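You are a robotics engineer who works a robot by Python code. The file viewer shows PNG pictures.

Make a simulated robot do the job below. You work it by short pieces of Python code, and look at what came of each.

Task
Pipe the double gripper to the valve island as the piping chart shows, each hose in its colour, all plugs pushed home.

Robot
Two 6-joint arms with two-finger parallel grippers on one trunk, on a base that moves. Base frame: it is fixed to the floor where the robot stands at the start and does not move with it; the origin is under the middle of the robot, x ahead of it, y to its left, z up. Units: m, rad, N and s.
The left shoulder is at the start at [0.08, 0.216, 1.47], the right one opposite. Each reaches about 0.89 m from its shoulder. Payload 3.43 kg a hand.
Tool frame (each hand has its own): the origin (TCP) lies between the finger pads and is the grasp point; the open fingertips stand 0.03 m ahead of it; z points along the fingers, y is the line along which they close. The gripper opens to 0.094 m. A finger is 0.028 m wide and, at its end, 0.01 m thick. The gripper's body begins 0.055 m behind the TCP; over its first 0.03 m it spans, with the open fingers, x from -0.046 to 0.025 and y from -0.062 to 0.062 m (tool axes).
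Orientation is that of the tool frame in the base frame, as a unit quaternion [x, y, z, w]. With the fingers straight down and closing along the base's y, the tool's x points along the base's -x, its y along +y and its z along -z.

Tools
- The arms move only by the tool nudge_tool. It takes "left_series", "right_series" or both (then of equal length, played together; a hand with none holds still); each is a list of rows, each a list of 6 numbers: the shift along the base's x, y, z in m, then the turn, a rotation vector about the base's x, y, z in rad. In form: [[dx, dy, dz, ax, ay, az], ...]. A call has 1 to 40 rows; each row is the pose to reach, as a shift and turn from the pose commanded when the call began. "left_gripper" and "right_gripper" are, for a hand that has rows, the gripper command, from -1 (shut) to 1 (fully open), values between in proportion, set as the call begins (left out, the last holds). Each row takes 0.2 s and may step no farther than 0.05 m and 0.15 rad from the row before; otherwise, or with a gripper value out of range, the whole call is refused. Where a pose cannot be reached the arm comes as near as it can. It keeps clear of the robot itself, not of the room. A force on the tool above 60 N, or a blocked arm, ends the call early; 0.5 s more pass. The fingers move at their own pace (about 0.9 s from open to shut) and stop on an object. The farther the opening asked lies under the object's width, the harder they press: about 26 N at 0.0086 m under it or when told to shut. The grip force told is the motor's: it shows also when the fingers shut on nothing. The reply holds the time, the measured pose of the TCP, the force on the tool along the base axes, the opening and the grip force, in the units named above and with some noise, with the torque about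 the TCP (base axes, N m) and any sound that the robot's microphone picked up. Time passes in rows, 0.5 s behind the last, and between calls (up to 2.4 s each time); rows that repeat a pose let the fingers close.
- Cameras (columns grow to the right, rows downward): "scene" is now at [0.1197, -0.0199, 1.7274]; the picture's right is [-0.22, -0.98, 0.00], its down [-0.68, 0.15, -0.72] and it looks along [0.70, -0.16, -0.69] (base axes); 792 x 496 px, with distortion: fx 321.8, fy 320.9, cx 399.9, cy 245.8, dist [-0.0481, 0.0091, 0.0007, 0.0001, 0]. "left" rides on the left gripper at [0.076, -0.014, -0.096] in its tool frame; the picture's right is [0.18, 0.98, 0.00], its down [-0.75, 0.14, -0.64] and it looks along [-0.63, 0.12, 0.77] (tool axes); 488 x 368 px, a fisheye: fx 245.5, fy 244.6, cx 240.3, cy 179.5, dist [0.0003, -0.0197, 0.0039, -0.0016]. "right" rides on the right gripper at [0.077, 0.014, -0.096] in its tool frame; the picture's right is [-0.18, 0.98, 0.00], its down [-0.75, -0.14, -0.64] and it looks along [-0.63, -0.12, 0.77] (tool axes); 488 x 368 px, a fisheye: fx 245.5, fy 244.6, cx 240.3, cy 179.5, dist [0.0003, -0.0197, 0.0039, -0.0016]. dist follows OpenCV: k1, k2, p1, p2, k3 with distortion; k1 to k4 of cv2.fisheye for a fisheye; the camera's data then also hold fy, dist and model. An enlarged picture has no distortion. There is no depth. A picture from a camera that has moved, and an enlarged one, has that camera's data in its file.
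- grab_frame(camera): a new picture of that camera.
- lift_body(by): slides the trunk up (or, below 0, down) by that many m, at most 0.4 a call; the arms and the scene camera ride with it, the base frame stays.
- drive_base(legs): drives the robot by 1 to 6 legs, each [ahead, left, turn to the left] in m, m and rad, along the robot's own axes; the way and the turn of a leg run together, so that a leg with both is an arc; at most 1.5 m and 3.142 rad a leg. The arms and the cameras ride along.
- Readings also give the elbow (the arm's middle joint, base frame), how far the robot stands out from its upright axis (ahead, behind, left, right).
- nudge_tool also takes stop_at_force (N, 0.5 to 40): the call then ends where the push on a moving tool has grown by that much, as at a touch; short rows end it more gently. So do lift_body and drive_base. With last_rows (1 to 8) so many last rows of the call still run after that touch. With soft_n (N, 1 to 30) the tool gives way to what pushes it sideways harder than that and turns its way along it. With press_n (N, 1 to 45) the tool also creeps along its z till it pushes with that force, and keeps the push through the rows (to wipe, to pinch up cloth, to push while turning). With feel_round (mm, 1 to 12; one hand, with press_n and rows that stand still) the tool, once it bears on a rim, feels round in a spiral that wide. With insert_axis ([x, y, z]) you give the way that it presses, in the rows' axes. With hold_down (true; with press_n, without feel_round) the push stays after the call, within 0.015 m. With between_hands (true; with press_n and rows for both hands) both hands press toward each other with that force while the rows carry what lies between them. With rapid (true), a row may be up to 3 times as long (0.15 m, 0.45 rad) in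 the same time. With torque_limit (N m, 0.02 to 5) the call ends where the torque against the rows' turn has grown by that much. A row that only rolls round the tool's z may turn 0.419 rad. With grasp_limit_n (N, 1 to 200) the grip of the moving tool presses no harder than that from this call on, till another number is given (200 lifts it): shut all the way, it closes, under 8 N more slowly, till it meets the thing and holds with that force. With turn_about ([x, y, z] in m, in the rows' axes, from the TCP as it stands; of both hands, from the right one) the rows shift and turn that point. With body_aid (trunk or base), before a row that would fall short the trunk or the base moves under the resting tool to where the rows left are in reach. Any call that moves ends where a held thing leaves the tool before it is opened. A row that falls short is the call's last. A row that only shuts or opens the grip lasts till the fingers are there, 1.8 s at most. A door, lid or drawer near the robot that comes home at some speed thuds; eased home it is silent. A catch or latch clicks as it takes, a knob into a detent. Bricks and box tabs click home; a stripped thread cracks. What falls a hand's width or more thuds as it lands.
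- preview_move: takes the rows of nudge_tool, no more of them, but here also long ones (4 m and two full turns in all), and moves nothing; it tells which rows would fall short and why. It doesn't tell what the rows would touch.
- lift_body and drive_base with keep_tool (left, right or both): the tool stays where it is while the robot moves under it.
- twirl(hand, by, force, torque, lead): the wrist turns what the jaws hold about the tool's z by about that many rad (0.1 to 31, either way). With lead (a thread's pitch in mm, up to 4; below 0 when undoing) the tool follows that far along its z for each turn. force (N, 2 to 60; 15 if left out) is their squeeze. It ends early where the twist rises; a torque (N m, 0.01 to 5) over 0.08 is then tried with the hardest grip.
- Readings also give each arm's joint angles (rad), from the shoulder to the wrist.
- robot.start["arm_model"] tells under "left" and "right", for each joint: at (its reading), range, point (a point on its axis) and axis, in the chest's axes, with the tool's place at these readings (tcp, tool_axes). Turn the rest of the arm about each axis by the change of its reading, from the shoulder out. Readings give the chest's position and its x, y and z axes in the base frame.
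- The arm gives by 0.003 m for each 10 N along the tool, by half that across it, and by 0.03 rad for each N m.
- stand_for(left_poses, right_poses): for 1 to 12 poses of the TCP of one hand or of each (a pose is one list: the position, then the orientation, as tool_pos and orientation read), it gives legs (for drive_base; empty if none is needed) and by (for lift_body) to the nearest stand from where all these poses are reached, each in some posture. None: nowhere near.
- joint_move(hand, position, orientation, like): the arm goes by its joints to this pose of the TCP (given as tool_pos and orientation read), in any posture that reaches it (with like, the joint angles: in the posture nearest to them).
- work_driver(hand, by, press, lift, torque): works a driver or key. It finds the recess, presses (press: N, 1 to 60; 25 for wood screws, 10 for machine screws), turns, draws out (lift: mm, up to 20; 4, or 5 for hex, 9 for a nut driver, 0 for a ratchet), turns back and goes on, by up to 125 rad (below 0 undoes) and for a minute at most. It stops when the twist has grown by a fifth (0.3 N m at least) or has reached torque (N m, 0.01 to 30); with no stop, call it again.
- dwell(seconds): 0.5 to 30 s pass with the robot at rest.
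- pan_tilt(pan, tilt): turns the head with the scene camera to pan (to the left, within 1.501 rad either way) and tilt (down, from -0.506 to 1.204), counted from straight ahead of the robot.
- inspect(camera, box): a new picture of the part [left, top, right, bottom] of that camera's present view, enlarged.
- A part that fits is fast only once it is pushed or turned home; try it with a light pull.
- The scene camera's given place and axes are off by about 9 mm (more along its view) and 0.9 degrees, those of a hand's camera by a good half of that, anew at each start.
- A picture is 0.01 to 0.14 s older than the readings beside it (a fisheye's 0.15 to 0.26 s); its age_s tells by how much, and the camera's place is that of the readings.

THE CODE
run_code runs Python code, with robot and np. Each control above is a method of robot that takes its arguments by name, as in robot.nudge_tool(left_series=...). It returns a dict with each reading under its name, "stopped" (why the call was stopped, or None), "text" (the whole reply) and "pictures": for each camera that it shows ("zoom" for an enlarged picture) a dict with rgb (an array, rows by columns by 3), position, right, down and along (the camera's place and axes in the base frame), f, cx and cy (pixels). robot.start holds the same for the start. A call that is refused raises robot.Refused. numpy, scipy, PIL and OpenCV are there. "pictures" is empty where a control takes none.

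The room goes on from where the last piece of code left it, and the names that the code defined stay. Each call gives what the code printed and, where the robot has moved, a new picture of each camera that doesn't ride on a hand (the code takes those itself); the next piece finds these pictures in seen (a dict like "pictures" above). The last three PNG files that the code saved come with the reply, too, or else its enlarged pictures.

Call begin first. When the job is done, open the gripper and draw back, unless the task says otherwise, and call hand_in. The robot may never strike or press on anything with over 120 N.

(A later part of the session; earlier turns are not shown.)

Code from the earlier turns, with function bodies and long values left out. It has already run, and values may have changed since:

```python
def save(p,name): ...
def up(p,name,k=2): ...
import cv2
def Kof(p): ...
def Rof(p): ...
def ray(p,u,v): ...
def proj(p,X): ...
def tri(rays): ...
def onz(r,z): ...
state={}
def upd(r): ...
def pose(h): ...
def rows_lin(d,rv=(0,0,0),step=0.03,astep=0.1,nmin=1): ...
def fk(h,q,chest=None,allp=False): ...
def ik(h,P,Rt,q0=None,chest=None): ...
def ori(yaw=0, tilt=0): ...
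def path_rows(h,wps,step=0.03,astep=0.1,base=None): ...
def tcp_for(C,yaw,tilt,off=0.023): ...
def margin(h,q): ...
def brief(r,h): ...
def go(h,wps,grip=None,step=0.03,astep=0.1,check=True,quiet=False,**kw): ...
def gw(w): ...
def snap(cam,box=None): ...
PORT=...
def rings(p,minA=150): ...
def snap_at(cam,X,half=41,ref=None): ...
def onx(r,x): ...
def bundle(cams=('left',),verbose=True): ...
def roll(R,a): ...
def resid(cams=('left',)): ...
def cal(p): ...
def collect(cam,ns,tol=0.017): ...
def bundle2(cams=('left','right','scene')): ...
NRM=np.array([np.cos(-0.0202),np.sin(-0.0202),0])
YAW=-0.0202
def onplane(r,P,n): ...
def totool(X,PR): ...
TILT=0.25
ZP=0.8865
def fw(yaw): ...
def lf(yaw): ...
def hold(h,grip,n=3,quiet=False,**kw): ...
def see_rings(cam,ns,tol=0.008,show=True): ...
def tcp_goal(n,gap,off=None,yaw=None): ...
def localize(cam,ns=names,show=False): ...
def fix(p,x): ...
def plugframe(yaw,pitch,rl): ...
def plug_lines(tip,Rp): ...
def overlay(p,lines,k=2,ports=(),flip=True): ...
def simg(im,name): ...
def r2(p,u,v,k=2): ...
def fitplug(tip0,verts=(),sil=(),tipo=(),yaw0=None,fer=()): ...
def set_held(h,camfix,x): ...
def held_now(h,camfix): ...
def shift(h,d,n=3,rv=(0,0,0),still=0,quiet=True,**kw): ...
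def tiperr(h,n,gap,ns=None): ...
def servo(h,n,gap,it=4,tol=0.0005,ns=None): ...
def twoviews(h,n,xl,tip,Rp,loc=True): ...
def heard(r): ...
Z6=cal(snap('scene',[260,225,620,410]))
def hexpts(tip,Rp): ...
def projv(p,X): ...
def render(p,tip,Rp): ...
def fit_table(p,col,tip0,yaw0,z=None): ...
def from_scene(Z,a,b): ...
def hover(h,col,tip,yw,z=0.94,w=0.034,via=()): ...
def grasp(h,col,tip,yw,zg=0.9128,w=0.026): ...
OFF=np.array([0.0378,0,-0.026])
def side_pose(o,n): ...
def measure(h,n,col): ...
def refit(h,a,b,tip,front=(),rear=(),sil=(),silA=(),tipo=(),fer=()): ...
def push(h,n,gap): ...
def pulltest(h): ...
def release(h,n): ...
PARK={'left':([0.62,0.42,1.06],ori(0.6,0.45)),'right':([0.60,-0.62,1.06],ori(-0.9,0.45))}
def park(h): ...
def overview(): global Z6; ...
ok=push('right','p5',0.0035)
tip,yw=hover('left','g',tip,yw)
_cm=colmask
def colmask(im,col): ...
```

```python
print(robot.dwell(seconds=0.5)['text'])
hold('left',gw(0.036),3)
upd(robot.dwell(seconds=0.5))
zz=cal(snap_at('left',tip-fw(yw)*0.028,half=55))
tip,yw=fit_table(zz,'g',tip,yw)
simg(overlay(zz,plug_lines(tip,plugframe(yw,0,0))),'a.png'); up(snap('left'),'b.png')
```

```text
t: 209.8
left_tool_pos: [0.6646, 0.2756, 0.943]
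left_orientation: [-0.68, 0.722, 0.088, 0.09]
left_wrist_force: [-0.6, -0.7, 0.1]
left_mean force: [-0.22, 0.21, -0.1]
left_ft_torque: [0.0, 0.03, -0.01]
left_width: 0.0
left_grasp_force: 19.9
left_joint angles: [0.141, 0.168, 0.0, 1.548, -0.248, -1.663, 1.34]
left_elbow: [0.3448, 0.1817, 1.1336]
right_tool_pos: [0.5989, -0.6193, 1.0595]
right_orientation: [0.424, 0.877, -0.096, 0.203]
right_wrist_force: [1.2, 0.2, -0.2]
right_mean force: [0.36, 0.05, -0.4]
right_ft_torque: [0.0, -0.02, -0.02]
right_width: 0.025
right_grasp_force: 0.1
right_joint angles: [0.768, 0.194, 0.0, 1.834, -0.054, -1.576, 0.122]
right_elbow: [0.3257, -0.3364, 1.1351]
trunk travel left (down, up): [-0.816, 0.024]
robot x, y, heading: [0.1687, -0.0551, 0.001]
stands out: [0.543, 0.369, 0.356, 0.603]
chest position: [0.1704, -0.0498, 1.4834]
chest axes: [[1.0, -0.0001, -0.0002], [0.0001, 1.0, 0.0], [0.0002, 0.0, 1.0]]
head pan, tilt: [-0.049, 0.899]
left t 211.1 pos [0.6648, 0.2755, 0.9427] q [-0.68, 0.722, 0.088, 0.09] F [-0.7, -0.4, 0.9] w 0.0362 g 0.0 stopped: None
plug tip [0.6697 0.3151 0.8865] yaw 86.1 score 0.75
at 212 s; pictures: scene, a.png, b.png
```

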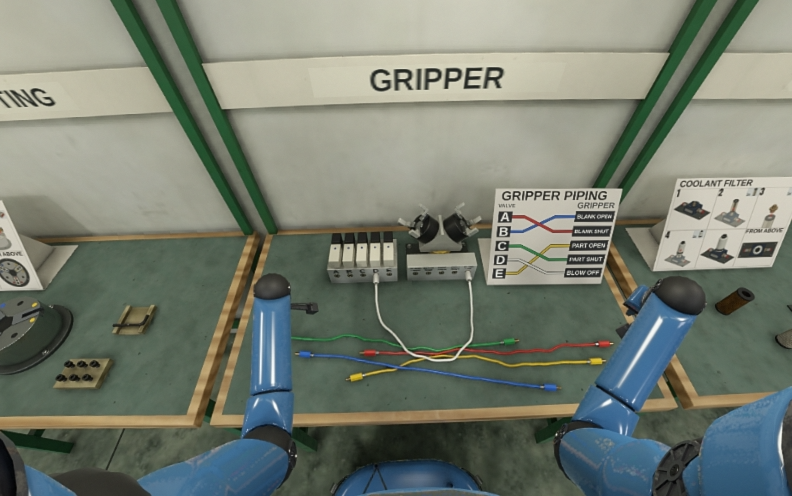

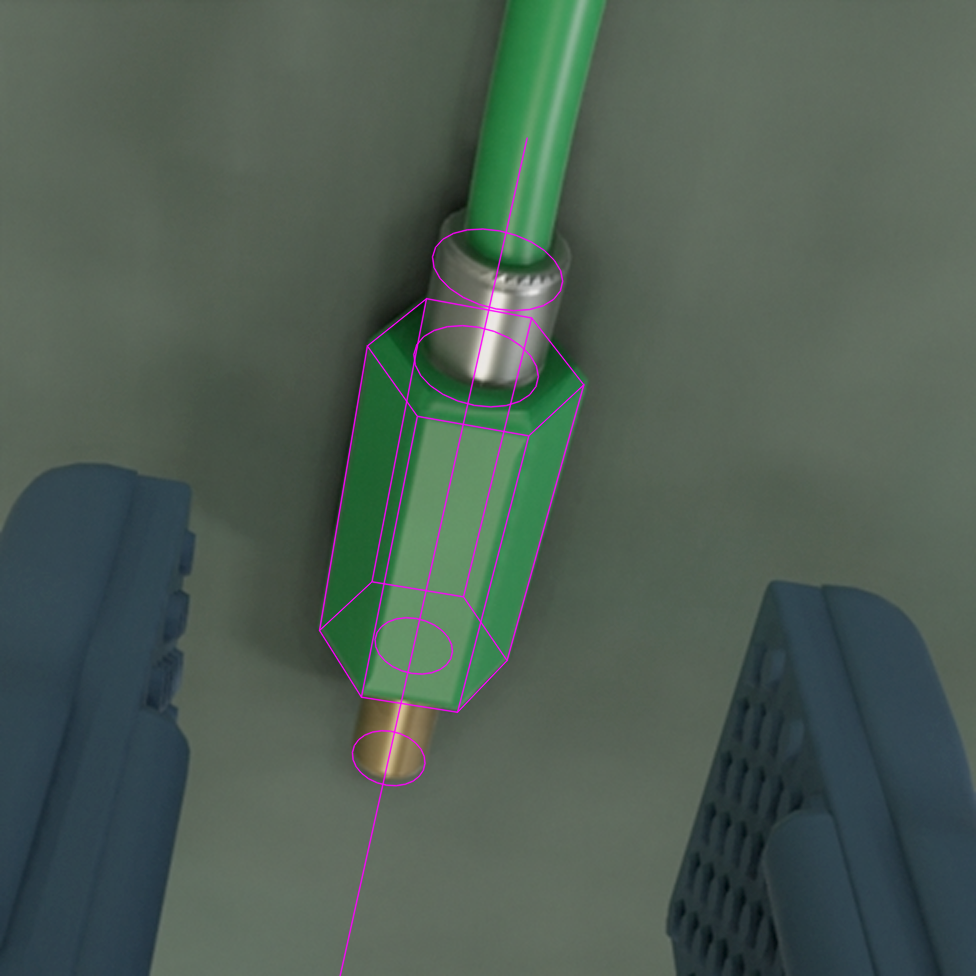

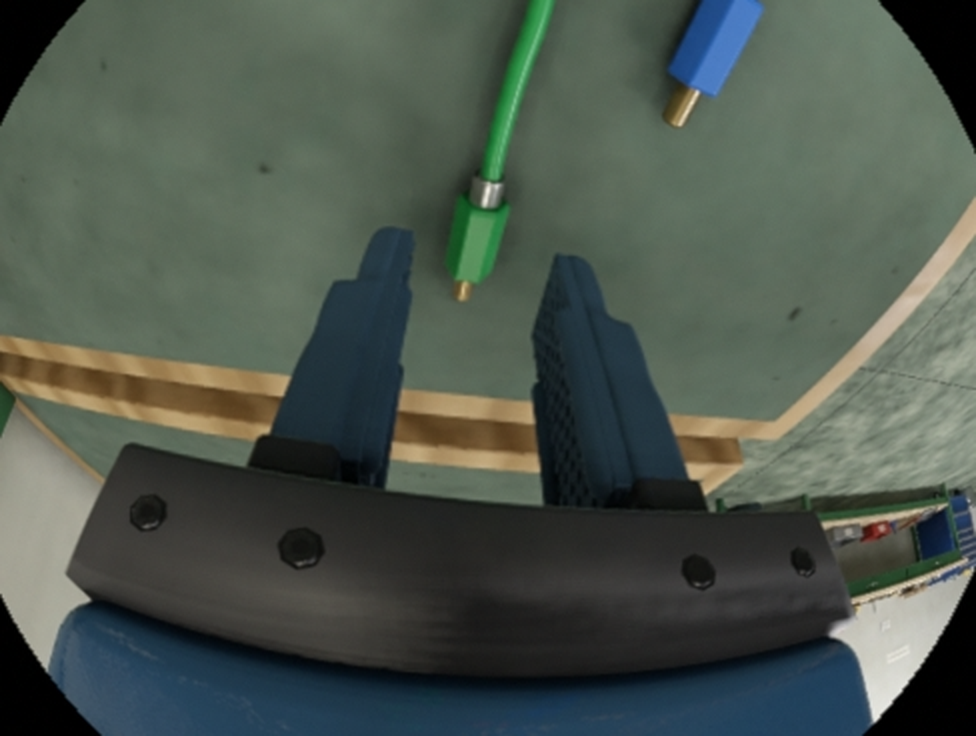

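```python
TILT=0.17;GRAB=0.0362
def grasp(h,col,tip,yw,w=0.026):
    T=tip-fw(yw)*GRAB;T[2]=0.925;Rt=ori(yw,TILT)
    go(h,[(T,Rt,3)],grip=gw(w),quiet=True)
    T[2]=0.9145
    go(h,[(T,Rt,5)],stop_at_force=4,quiet=True)
    def look():
        nonlocal tip,yw
        upd(robot.dwell(seconds=0.5))
        zz=cal(snap_at(h,tip-fw(yw)*0.028,half=55)); tip,yw=fit_table(zz,col,tip,yw)
        P,R=pose(h); d=tip-P; e=np.array([d@fw(yw)-GRAB,d@lf(yw),0]); print('  err mm',(e*1000).round(1),'z',P[2],'F',state[h+'_mean force'])
        return d,e
    d,e=look()
    dd=0.6*(fw(yw)*e[0]+lf(yw)*e[1])
    rows=[[float(v) for v in np.r_[dd*min(1,i/2)+[0,0,-0.001*i],0,0,0]] for i in range(1,9)]
    r=upd(robot.nudge_tool(**{h+'_series':rows},stop_at_force=2)); print('touch',r[h+'_tool_pos'],r[h+'_wrist_force'],bool(r['stopped']))
    d,e=look()
    if pose(h)[0][2]>0.9128 and state[h+'_mean force'][2]<0.7:
        r=shift(h,[0,0,-0.004],n=4,stop_at_force=2.5); d,e=look()
    if not(-0.002<e[0]<0.003) or abs(e[1])>0.0025:
        shift(h,0.6*(fw(yw)*e[0]+lf(yw)*e[1]),n=2); d,e=look()
    hold(h,-1,5)
    P1,R1=pose(h); f_=R1.apply([-1,0,0]); y1=np.arctan2(f_[1],f_[0])
    t1=P1+fw(y1)*(d@fw(yw)); t1[2]=ZP
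    c=cal(snap(h)); set_held(h,c,np.r_[t1,y1,0,0])
    global OFF
    OFF=np.array([d@fw(yw),0,ZP-P1[2]+0.0005])
    go(h,[(P1+[0,0,0.008],R1,3),(P1+[0,0,0.03],R1,3)],quiet=True)
    c=cal(snap(h)); t,Rp=held_now(h,c); zz=cal(snap_at(h,t-fw(y1)*0.022))
    simg(overlay(zz,plug_lines(t,Rp)),'a.png'); print('width',state[h+'_width'],OFF)
    assert 0.012<state[h+'_width']<0.017
grasp('left','g',tip,yw)
```

```text
plug tip [0.67   0.3158 0.8865] yaw 86.0 score 0.39
  err mm [0.3 0.1 0. ] z 0.9155 F [0.05, -0.18, -0.42]
touch [0.6673, 0.2786, 0.9122] [0.2, 1.2, 0.0] True
plug tip [0.6688 0.3139 0.8865] yaw 85.9 score 0.4
  err mm [-0.8  1.1  0. ] z 0.9122 F [-0.27, 0.19, 0.42]
left t 218.1 pos [0.6688, 0.2804, 0.9112] q [-0.68, 0.728, 0.058, 0.064] F [-0.4, 0.8, 0.9] w 0.015 g 25.8 stopped: None
width 0.015 [ 0.0354  0.     -0.0242]
at 220 s; pictures: scene, a.png
```

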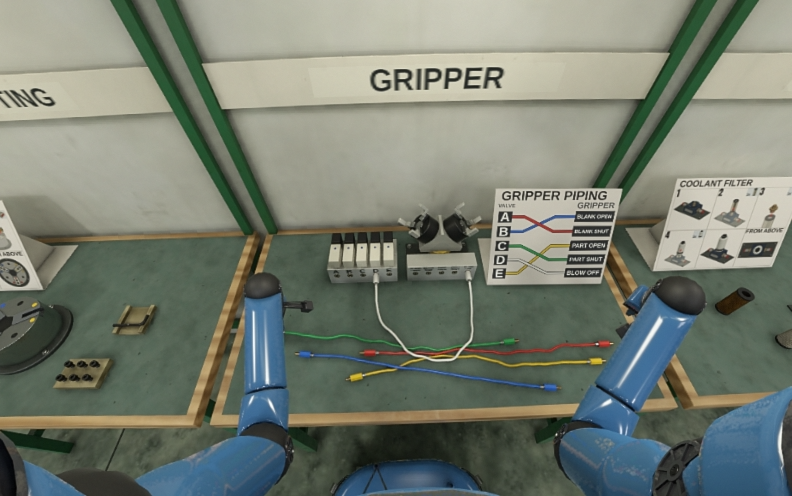

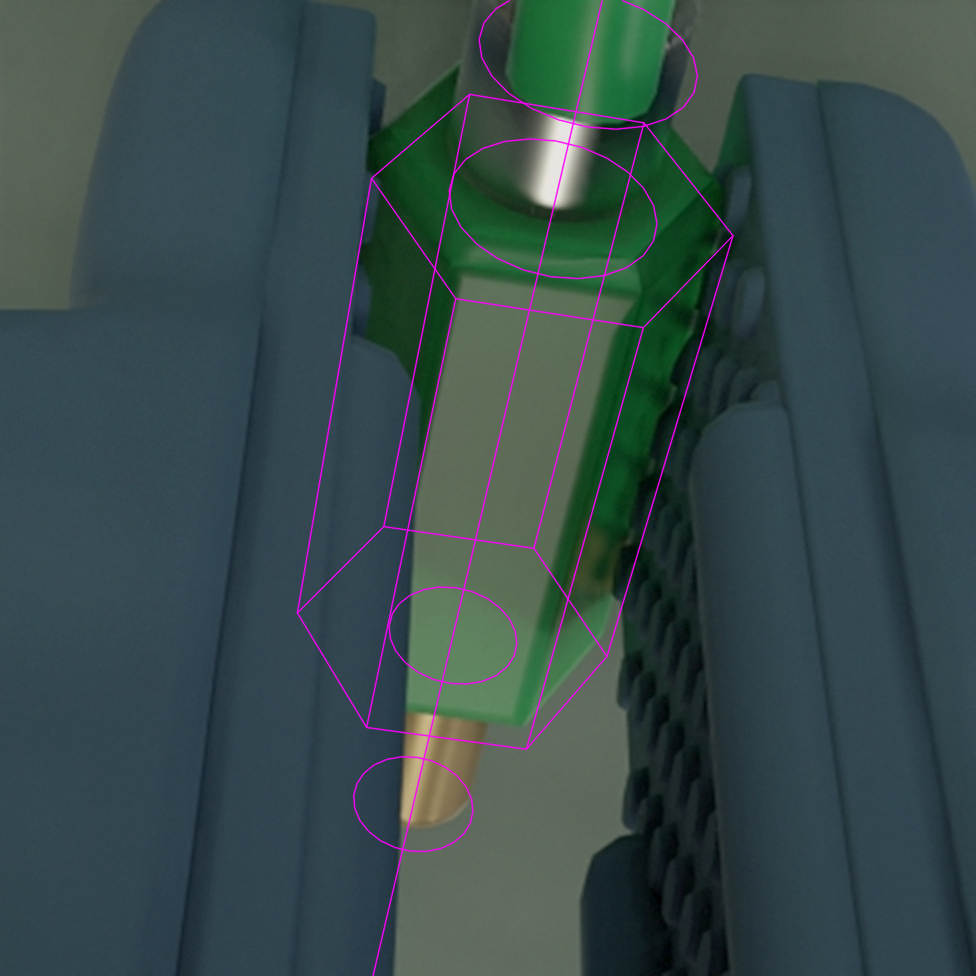

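```python
go('left',[([0.68,0.24,0.975],ori(1.2,TILT)),([0.73,0.10,0.98],ori(0.25,TILT)),([0.755,0.055,0.965],ori(YAW,TILT)),(tcp_goal('C',0.028),ori(YAW,TILT),3)],astep=0.08,step=0.02)
go('right',[([0.68,-0.35,1.04],ori(0.1,0.4)),side_pose('right','C')],grip=1)
a,b,tip,Rp=measure('left','C','g')
```

```text
left t 224.7 pos [0.7784, 0.0541, 0.9461] q [0.012, 0.996, -0.002, 0.083] F [-0.2, 0.4, -0.3] w 0.015 g 25.8 stopped: None
right t 230.1 pos [0.7534, -0.1008, 1.0018] q [-0.47, 0.865, 0.085, 0.153] F [-0.2, 0.1, 0.8] w 0.0939 g 0.0 stopped: None
loc left ['A', 'E'] [-0.   -0.6   0.43 -0.48 -0.24 -0.26] res 0.01
loc right ['B', 'C', 'E', 'p2', 'p3'] [ 0.45 -0.37  0.07  1.47 -0.34 -1.89] res 0.04
tip-port [-25.2909   0.6359  -1.4742] [-0.0254  0.0072 -0.0002]
at 231 s; pictures: scene, a.png, b.png
```

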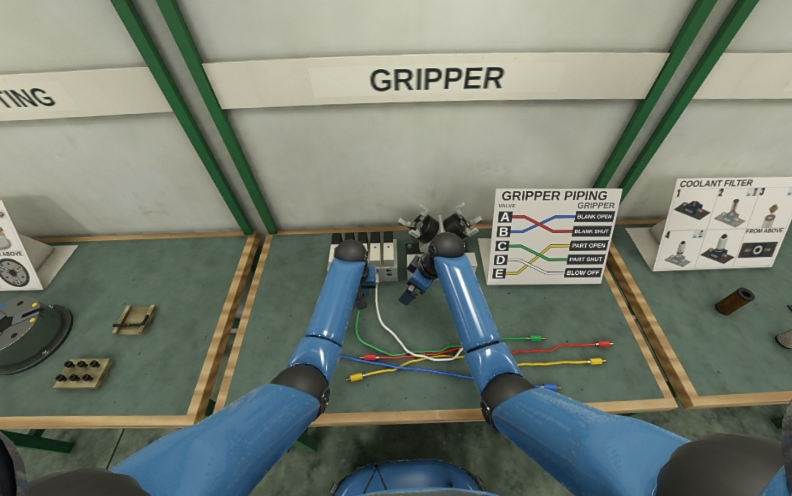

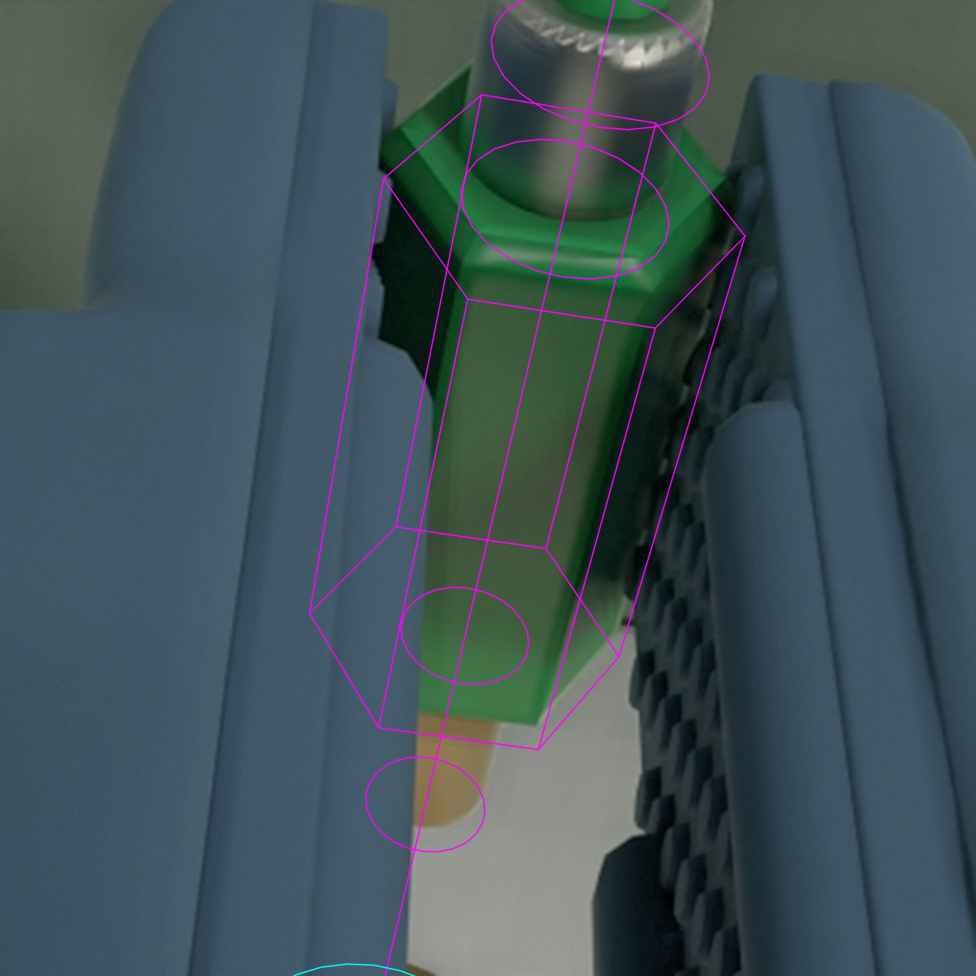

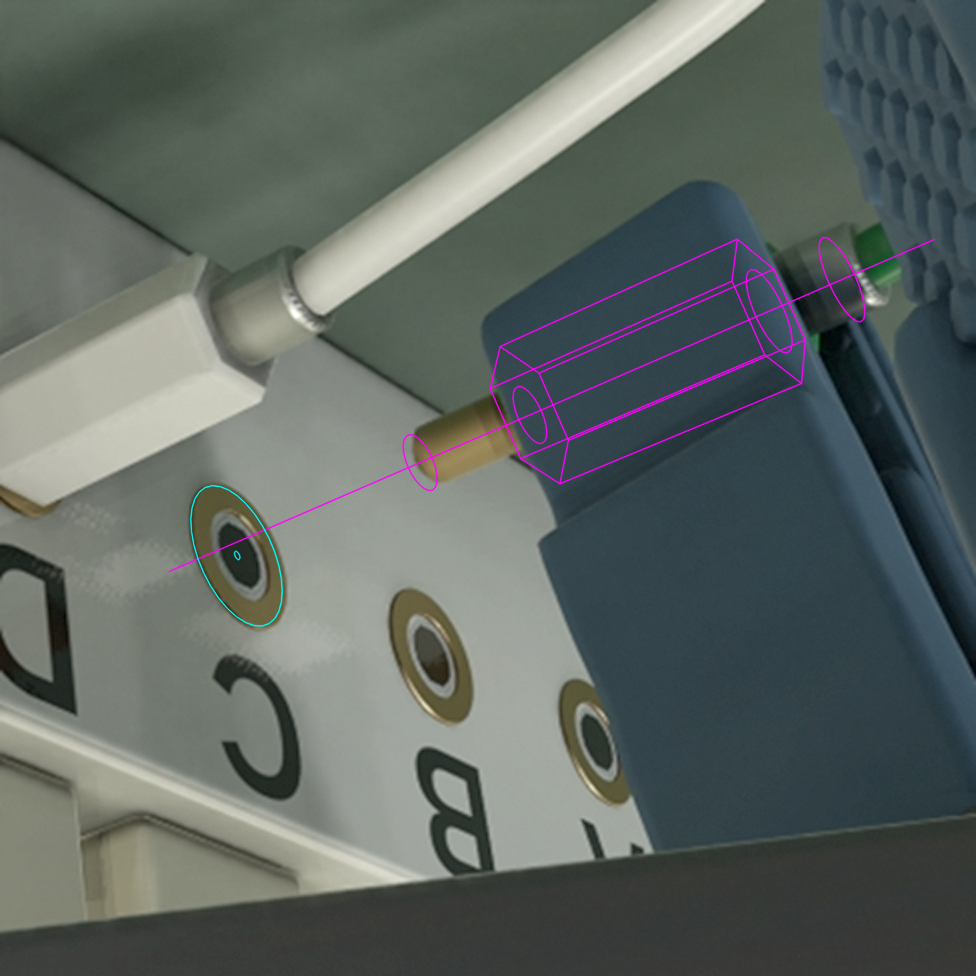

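```python
x=refit('left',a,b,tip,front=[(538,725,60)],rear=[(465,272,120),(655,299,60)],sil=[(440,414),(485,398),(460,478),(505,459)],silA=[(496,745)],tipo=[(413,450)])
print('off',x[:3]-pose('left')[0])
e,xl,tip,Rp=servo('left','C',0.004)
a,b=twoviews('left','C',xl,tip,Rp)
```

```text
tip [0.8155 0.0525 0.9202] ypr [-0.022  -0.0003 -0.0336] res [-0.06  0.19 -0.04 -0.02  0.02 -0.01  0.03 -0.07  0.01  0.42 -0.01  0.22  0.28  0.04 -0.09] sd [0.0002 0.0002 0.0001 0.0049 0.0056 0.0238]
off [ 0.0355 -0.0008 -0.0256]
loc left ['A', 'E'] [ 0.09 -0.48  0.39 -0.51 -0.25 -0.14] res 0.01
  need (fwd,left,up) mm [22.51  0.24  1.44] plug ypr [-0.022  0.    -0.033]
loc left ['A', 'E'] [ 0.37 -0.6  -0.34 -0.18  0.02 -0.51] res 0.01
  need (fwd,left,up) mm [ 0.11 -0.23  0.12] plug ypr [-0.023 -0.002 -0.034]
loc right ['E', 'p2', 'p3'] [ 0.59 -0.19  0.04  0.96 -0.39 -1.66] res 0.04
at 233 s; pictures: scene, a.png, b.png
```

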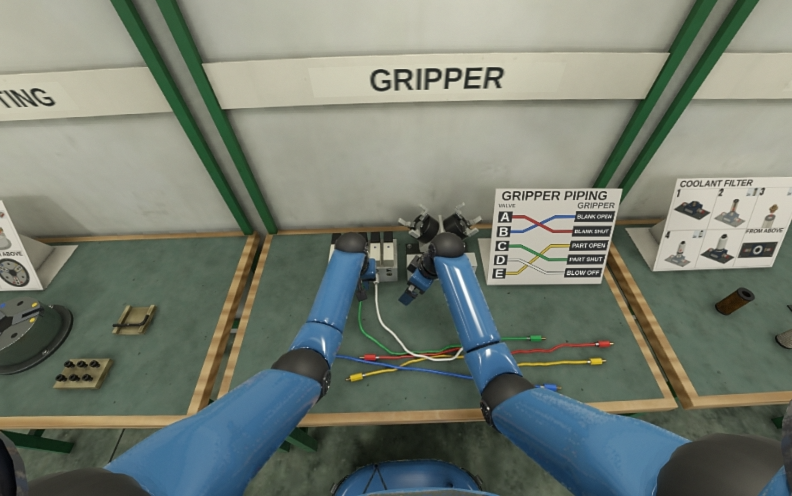

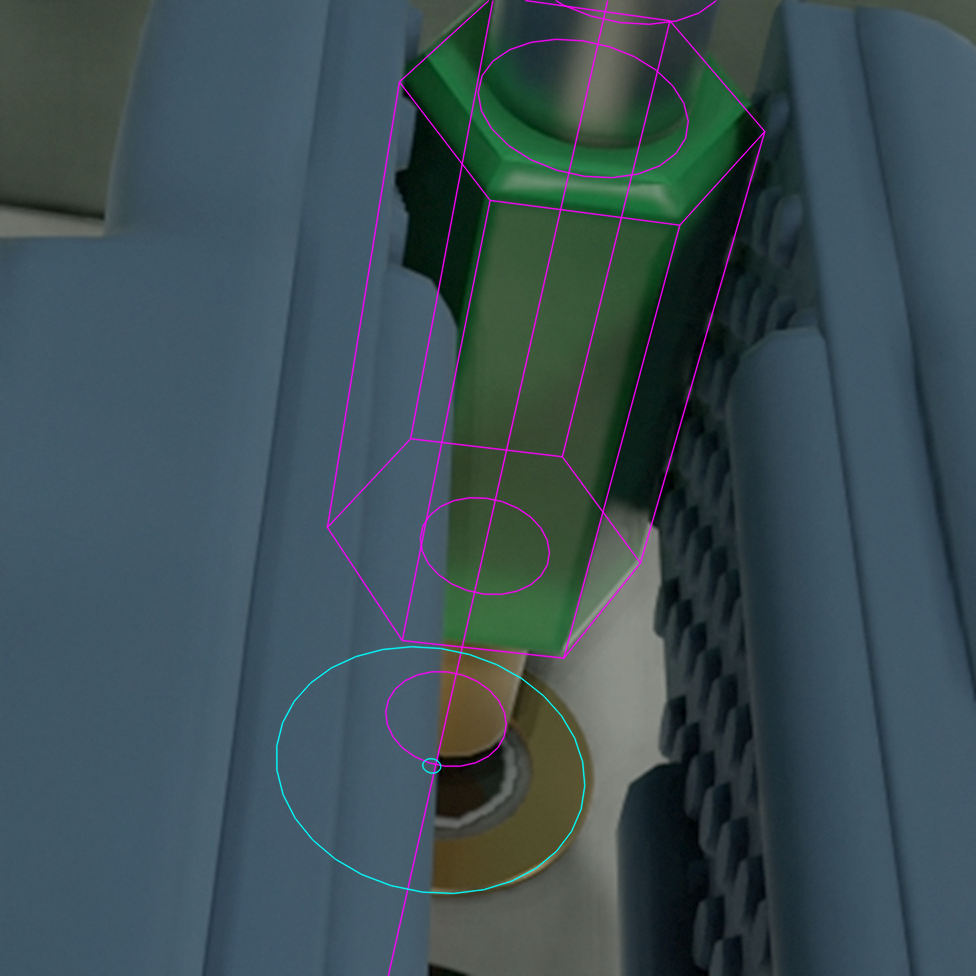

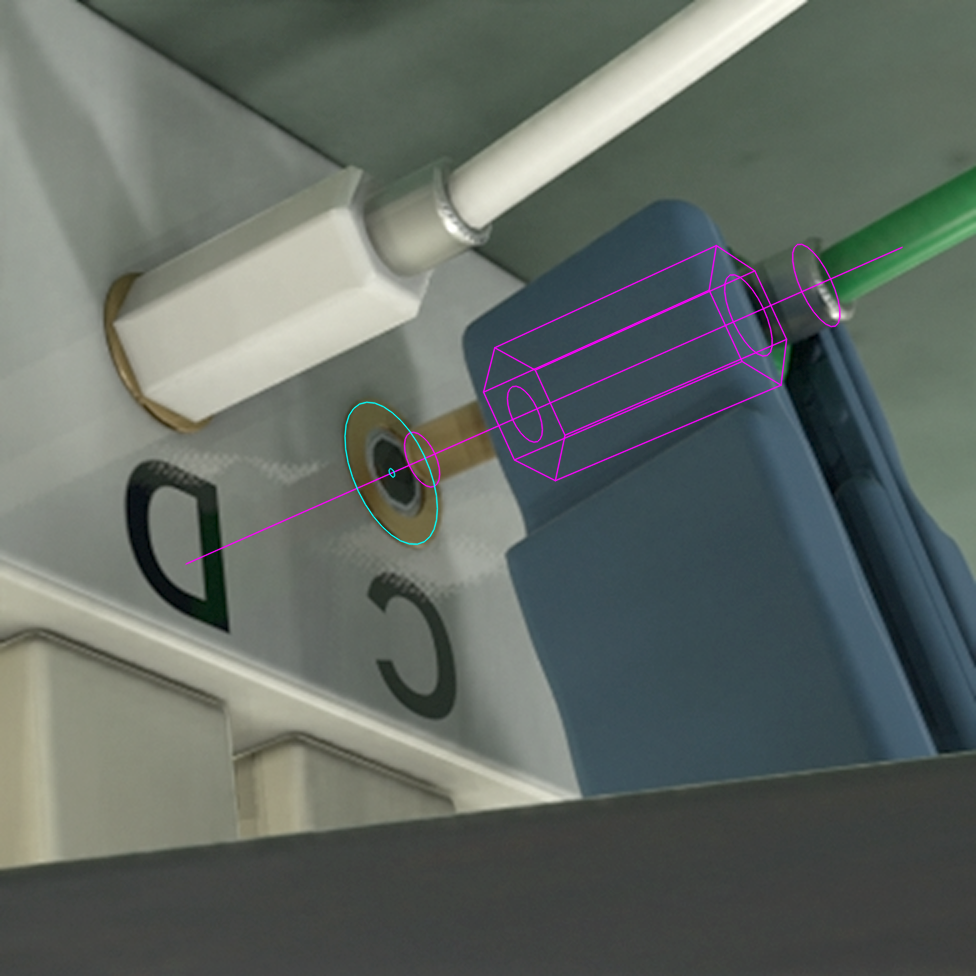

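```python
ok=push('left','C',0.004);print(ok)
if ok and pulltest('left'):
    release('left','C');park('right');park('left');overview()
```

```text
0 depth 3.0 [-0.3 -0.5] [-1.84  0.53  0.41] []
1 depth 6.5 [-0.6 -0.4] [-3.05  0.43  0.61] []
2 depth 9.1 [-0.7  1.6] [-8.09  0.67  1.72] []
3 depth 9.8 [-0.9  0.1] [-12.1    1.15   2.83] []
4 depth 14.4 [-0.8  1. ] [-12.31   2.14   2.78] ['heard: snap']
5 depth 14.5 [-0.8  1.1] [-16.32   1.88   3.61] []
True
pull [5.11, -0.43, 0.09] moved mm -0.5 []
unloaded [0.34, 2.19, 1.46]
at 259 s; pictures: scene, a.png, c.png
```

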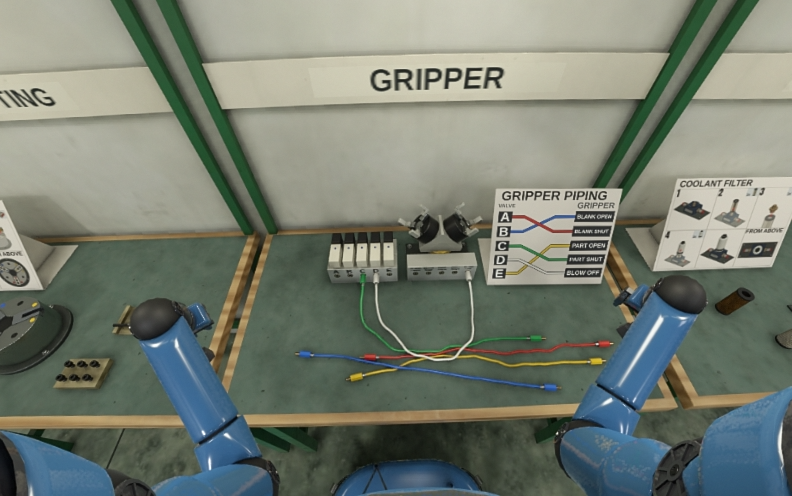

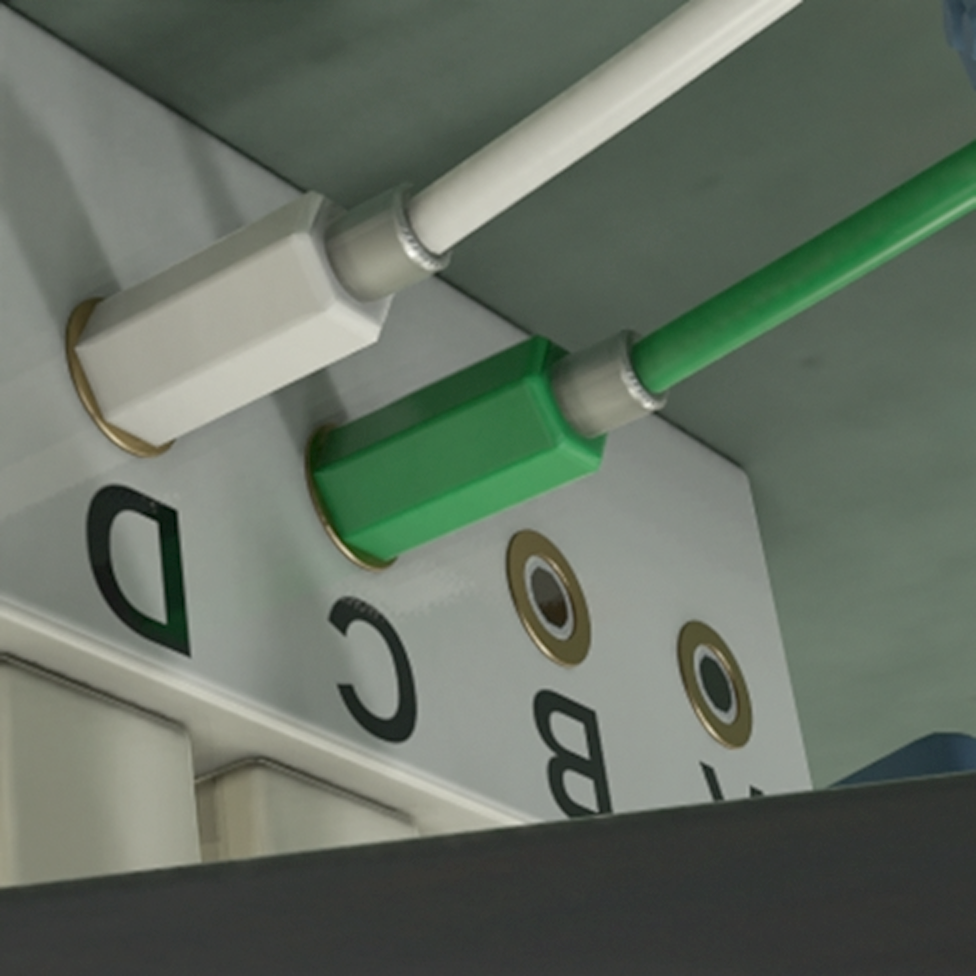

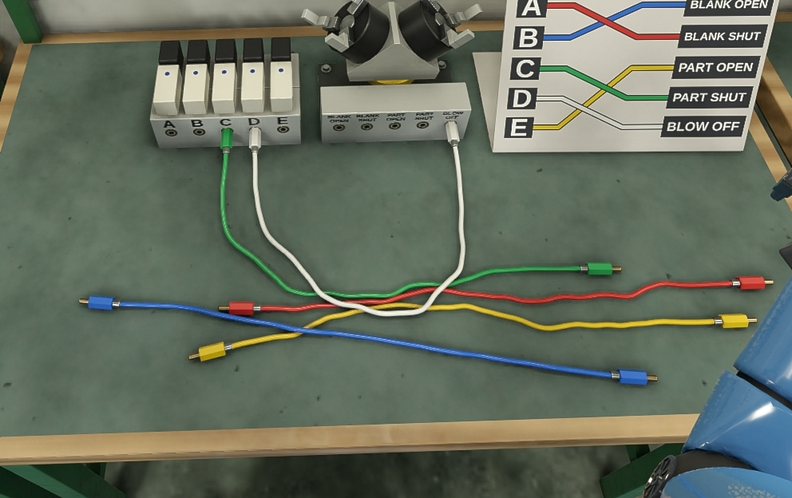

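```python
tip,yw=from_scene(Z6,(621,269),(581,269));print(tip,np.degrees(yw))
tip,yw=hover('right','g',tip,yw)
```

```text
[ 0.6234 -0.4544  0.8865] -93.04767965416804
plug tip [ 0.6233 -0.4523  0.8865] yaw -93.9 score 0.79
at 262 s; pictures: scene, a.png, b.png
```

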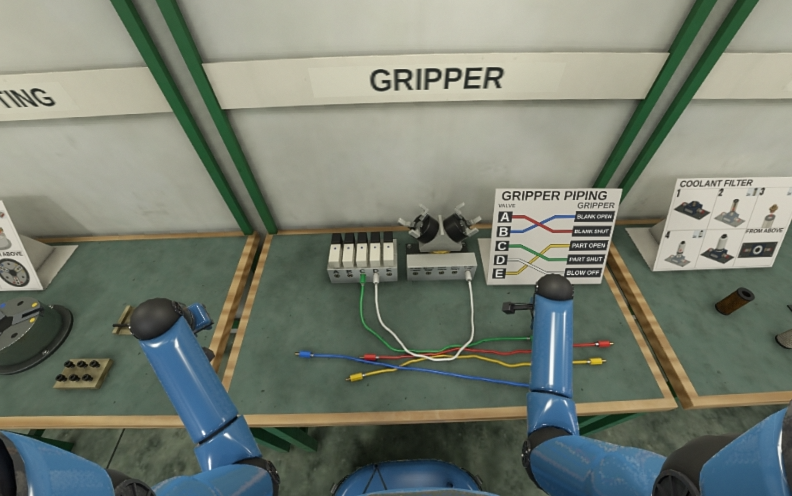

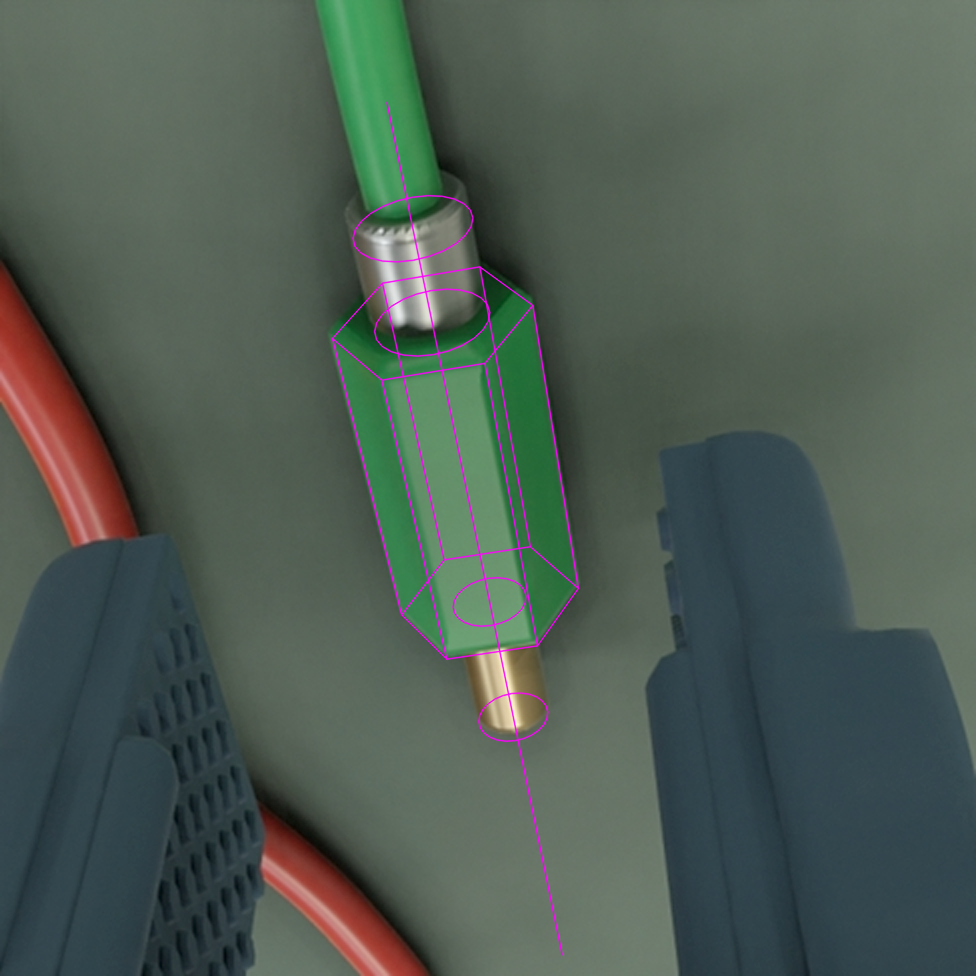

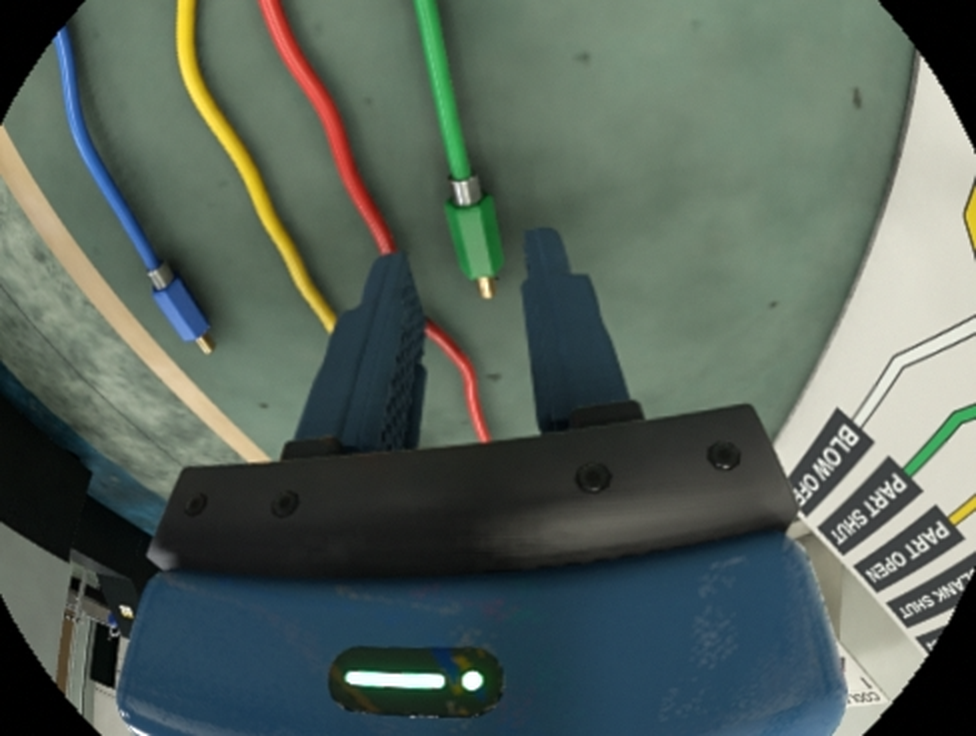

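```python
grasp('right','g',tip,yw,w=0.025)
go('right',[([0.63,-0.39,0.975],ori(-1.35,TILT)),([0.70,-0.27,0.985],ori(-0.3,TILT)),([0.745,-0.227,0.98],ori(YAW,TILT)),(tcp_goal('p4',0.028),ori(YAW,TILT),3)],astep=0.08,step=0.02)
go('left',[([0.68,0.15,1.04],ori(-0.1,0.4)),side_pose('left','p4')],grip=1)
a,b,tip,Rp=measure('right','p4','g')
```

```text
plug tip [ 0.6222 -0.4544  0.8865] yaw -94.6 score 0.23
  err mm [3.8 0.2 0. ] z 0.9163 F [0.18, -0.02, 0.29]
touch [0.6246, -0.4179, 0.9115] [-0.8, 0.6, 0.8] True
plug tip [ 0.6227 -0.4554  0.8865] yaw -94.4 score 0.15
  err mm [1.4 1.  0. ] z 0.9115 F [-0.53, 0.03, 0.79]
right t 267.9 pos [0.6247, -0.4178, 0.9117] q [0.729, 0.68, -0.059, 0.057] F [0.4, 0.4, 0.7] w 0.015 g 26.1 stopped: None
width 0.015 [ 0.0376  0.     -0.0247]
right t 275.1 pos [0.7704, -0.2258, 0.9466] q [0.011, 0.996, 0.001, 0.084] F [-0.9, -0.7, 0.4] w 0.015 g 26.0 stopped: None
left t 279.7 pos [0.751, -0.0768, 0.9995] q [0.475, 0.863, -0.084, 0.152] F [0.7, 0.7, -0.3] w 0.0938 g 0.1 stopped: None
loc right ['p1', 'p2', 'p3'] [-0.05 -0.71  0.4   0.84 -0.25 -1.12] res 0.06
loc left ['E', 'p1', 'p2', 'p3', 'p4'] [-0.36 -1.11  0.66  0.15 -0.22 -1.32] res 0.1
tip-port [-28.0405   0.2448  -1.0749] [-0.0214 -0.0039  0.0069]
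at 280 s; pictures: scene, a.png, b.png
```

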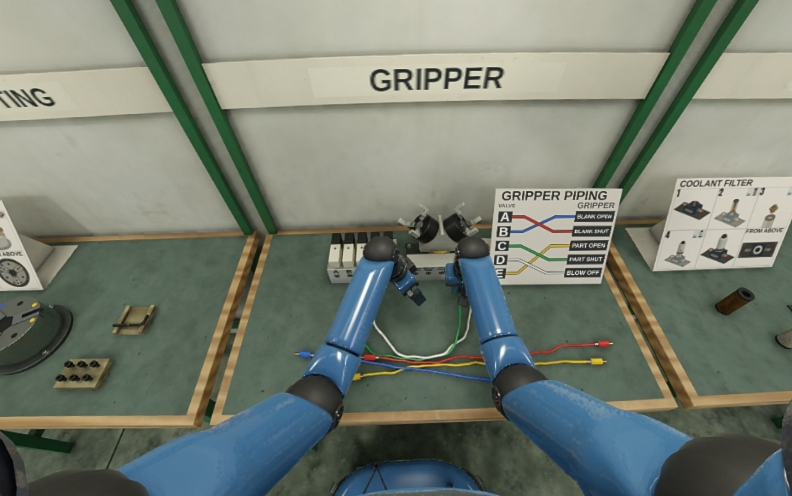

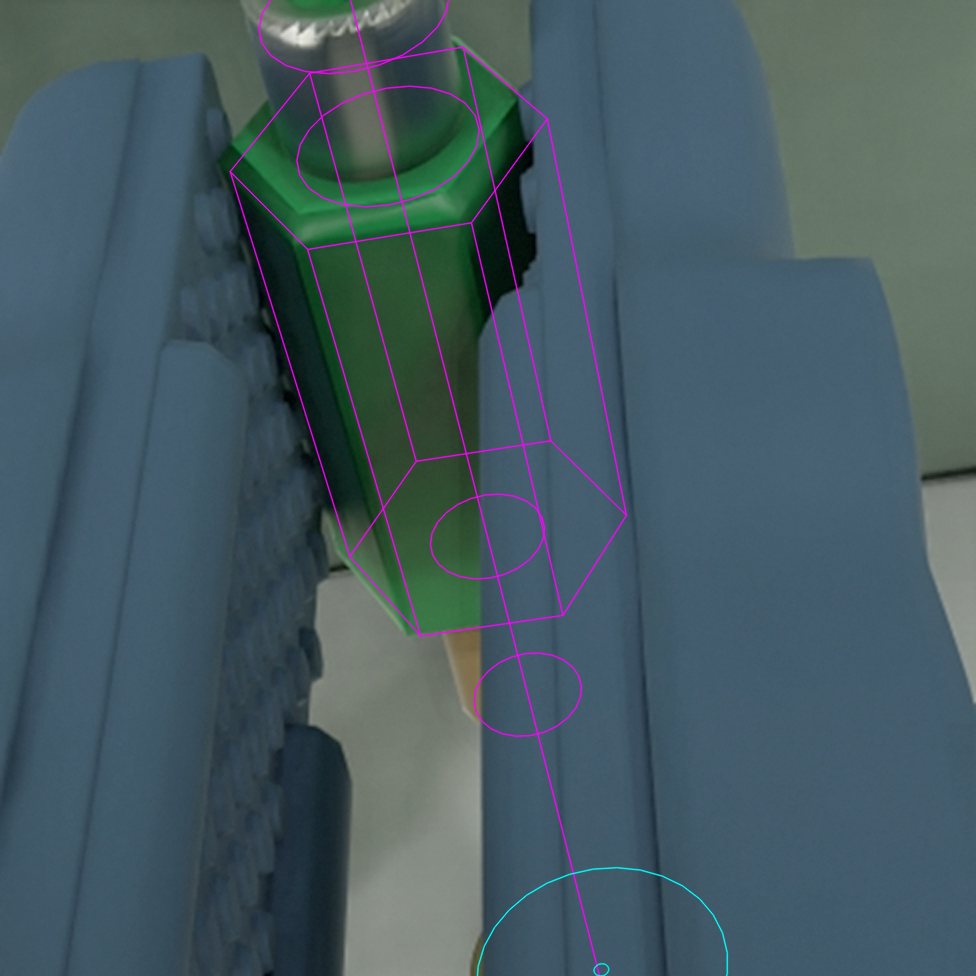

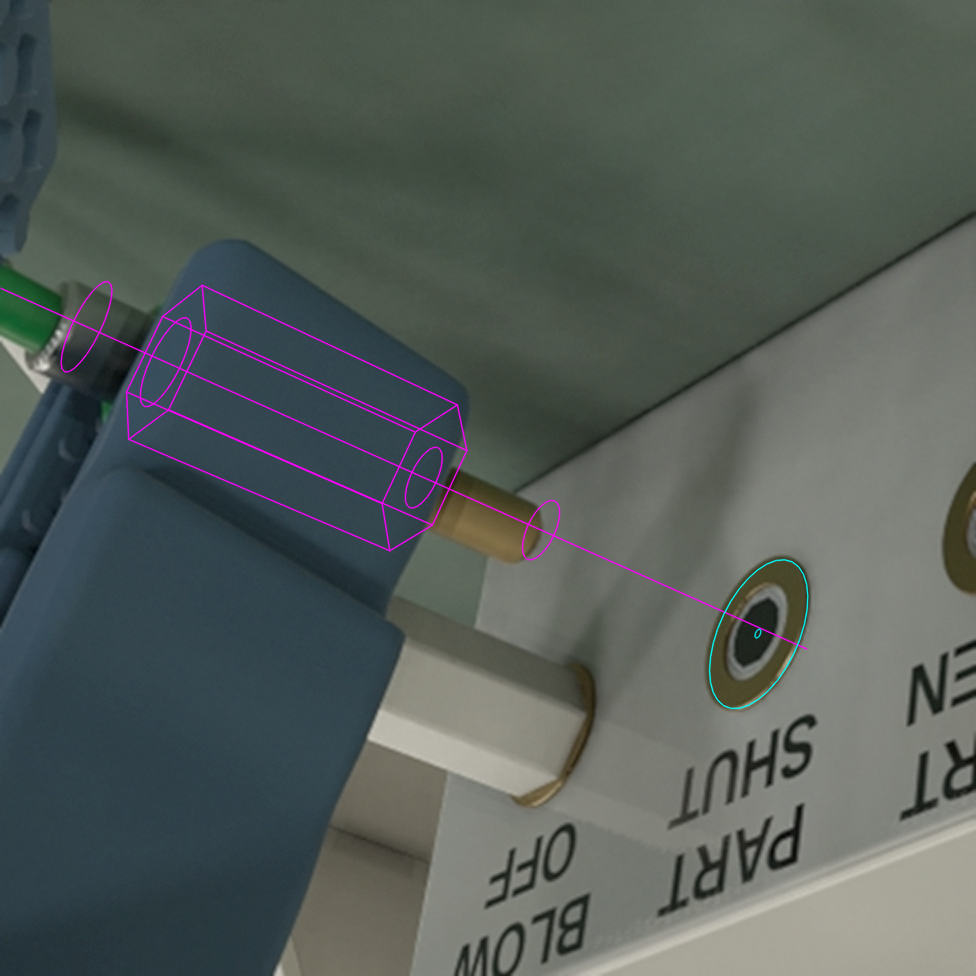

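```python
x=refit('right',a,b,tip,front=[(408,635,120)],rear=[(296,246,120),(465,219,60)],sil=[(465,472),(515,493),(440,530),(490,553)],silA=[(448,655)],tipo=[(541,533)])
print('off',x[:3]-pose('right')[0])
e,xl,tip,Rp=servo('right','p4',0.004)
a,b=twoviews('right','p4',xl,tip,Rp)
```

```text
tip [ 0.8072 -0.2283  0.9213] ypr [-0.0298  0.0035  0.0072] res [-0.01  0.05 -0.02 -0.06 -0.02 -0.05  0.07  0.01  0.06 -0.17  0.01 -0.1  -0.02 -0.   -0.04] sd [0.0002 0.0002 0.0001 0.0049 0.0058 0.024 ]
off [ 0.0366 -0.0023 -0.025 ]
loc right ['p1', 'p2', 'p3'] [-0.06 -0.78  0.46  0.76 -0.28 -1.11] res 0.05
  need (fwd,left,up) mm [25.08  0.81  0.18] plug ypr [-0.03  -0.004  0.007]
loc right ['p1', 'p2', 'p3'] [ 0.25  0.29 -1.14  0.34  0.48 -0.64] res 0.04
  need (fwd,left,up) mm [ 0.47  0.21 -0.52] plug ypr [-0.032 -0.003  0.005]
loc right ['p1', 'p2', 'p3'] [ 0.4   0.27 -1.19  0.35  0.45 -0.73] res 0.04
  need (fwd,left,up) mm [ 0.32  0.23 -0.07] plug ypr [-0.032 -0.003  0.005]
loc left ['E', 'p1', 'p2', 'p3'] [-0.13 -1.27  0.08  0.49 -0.   -1.65] res 0.07
at 284 s; pictures: scene, a.png, b.png
```

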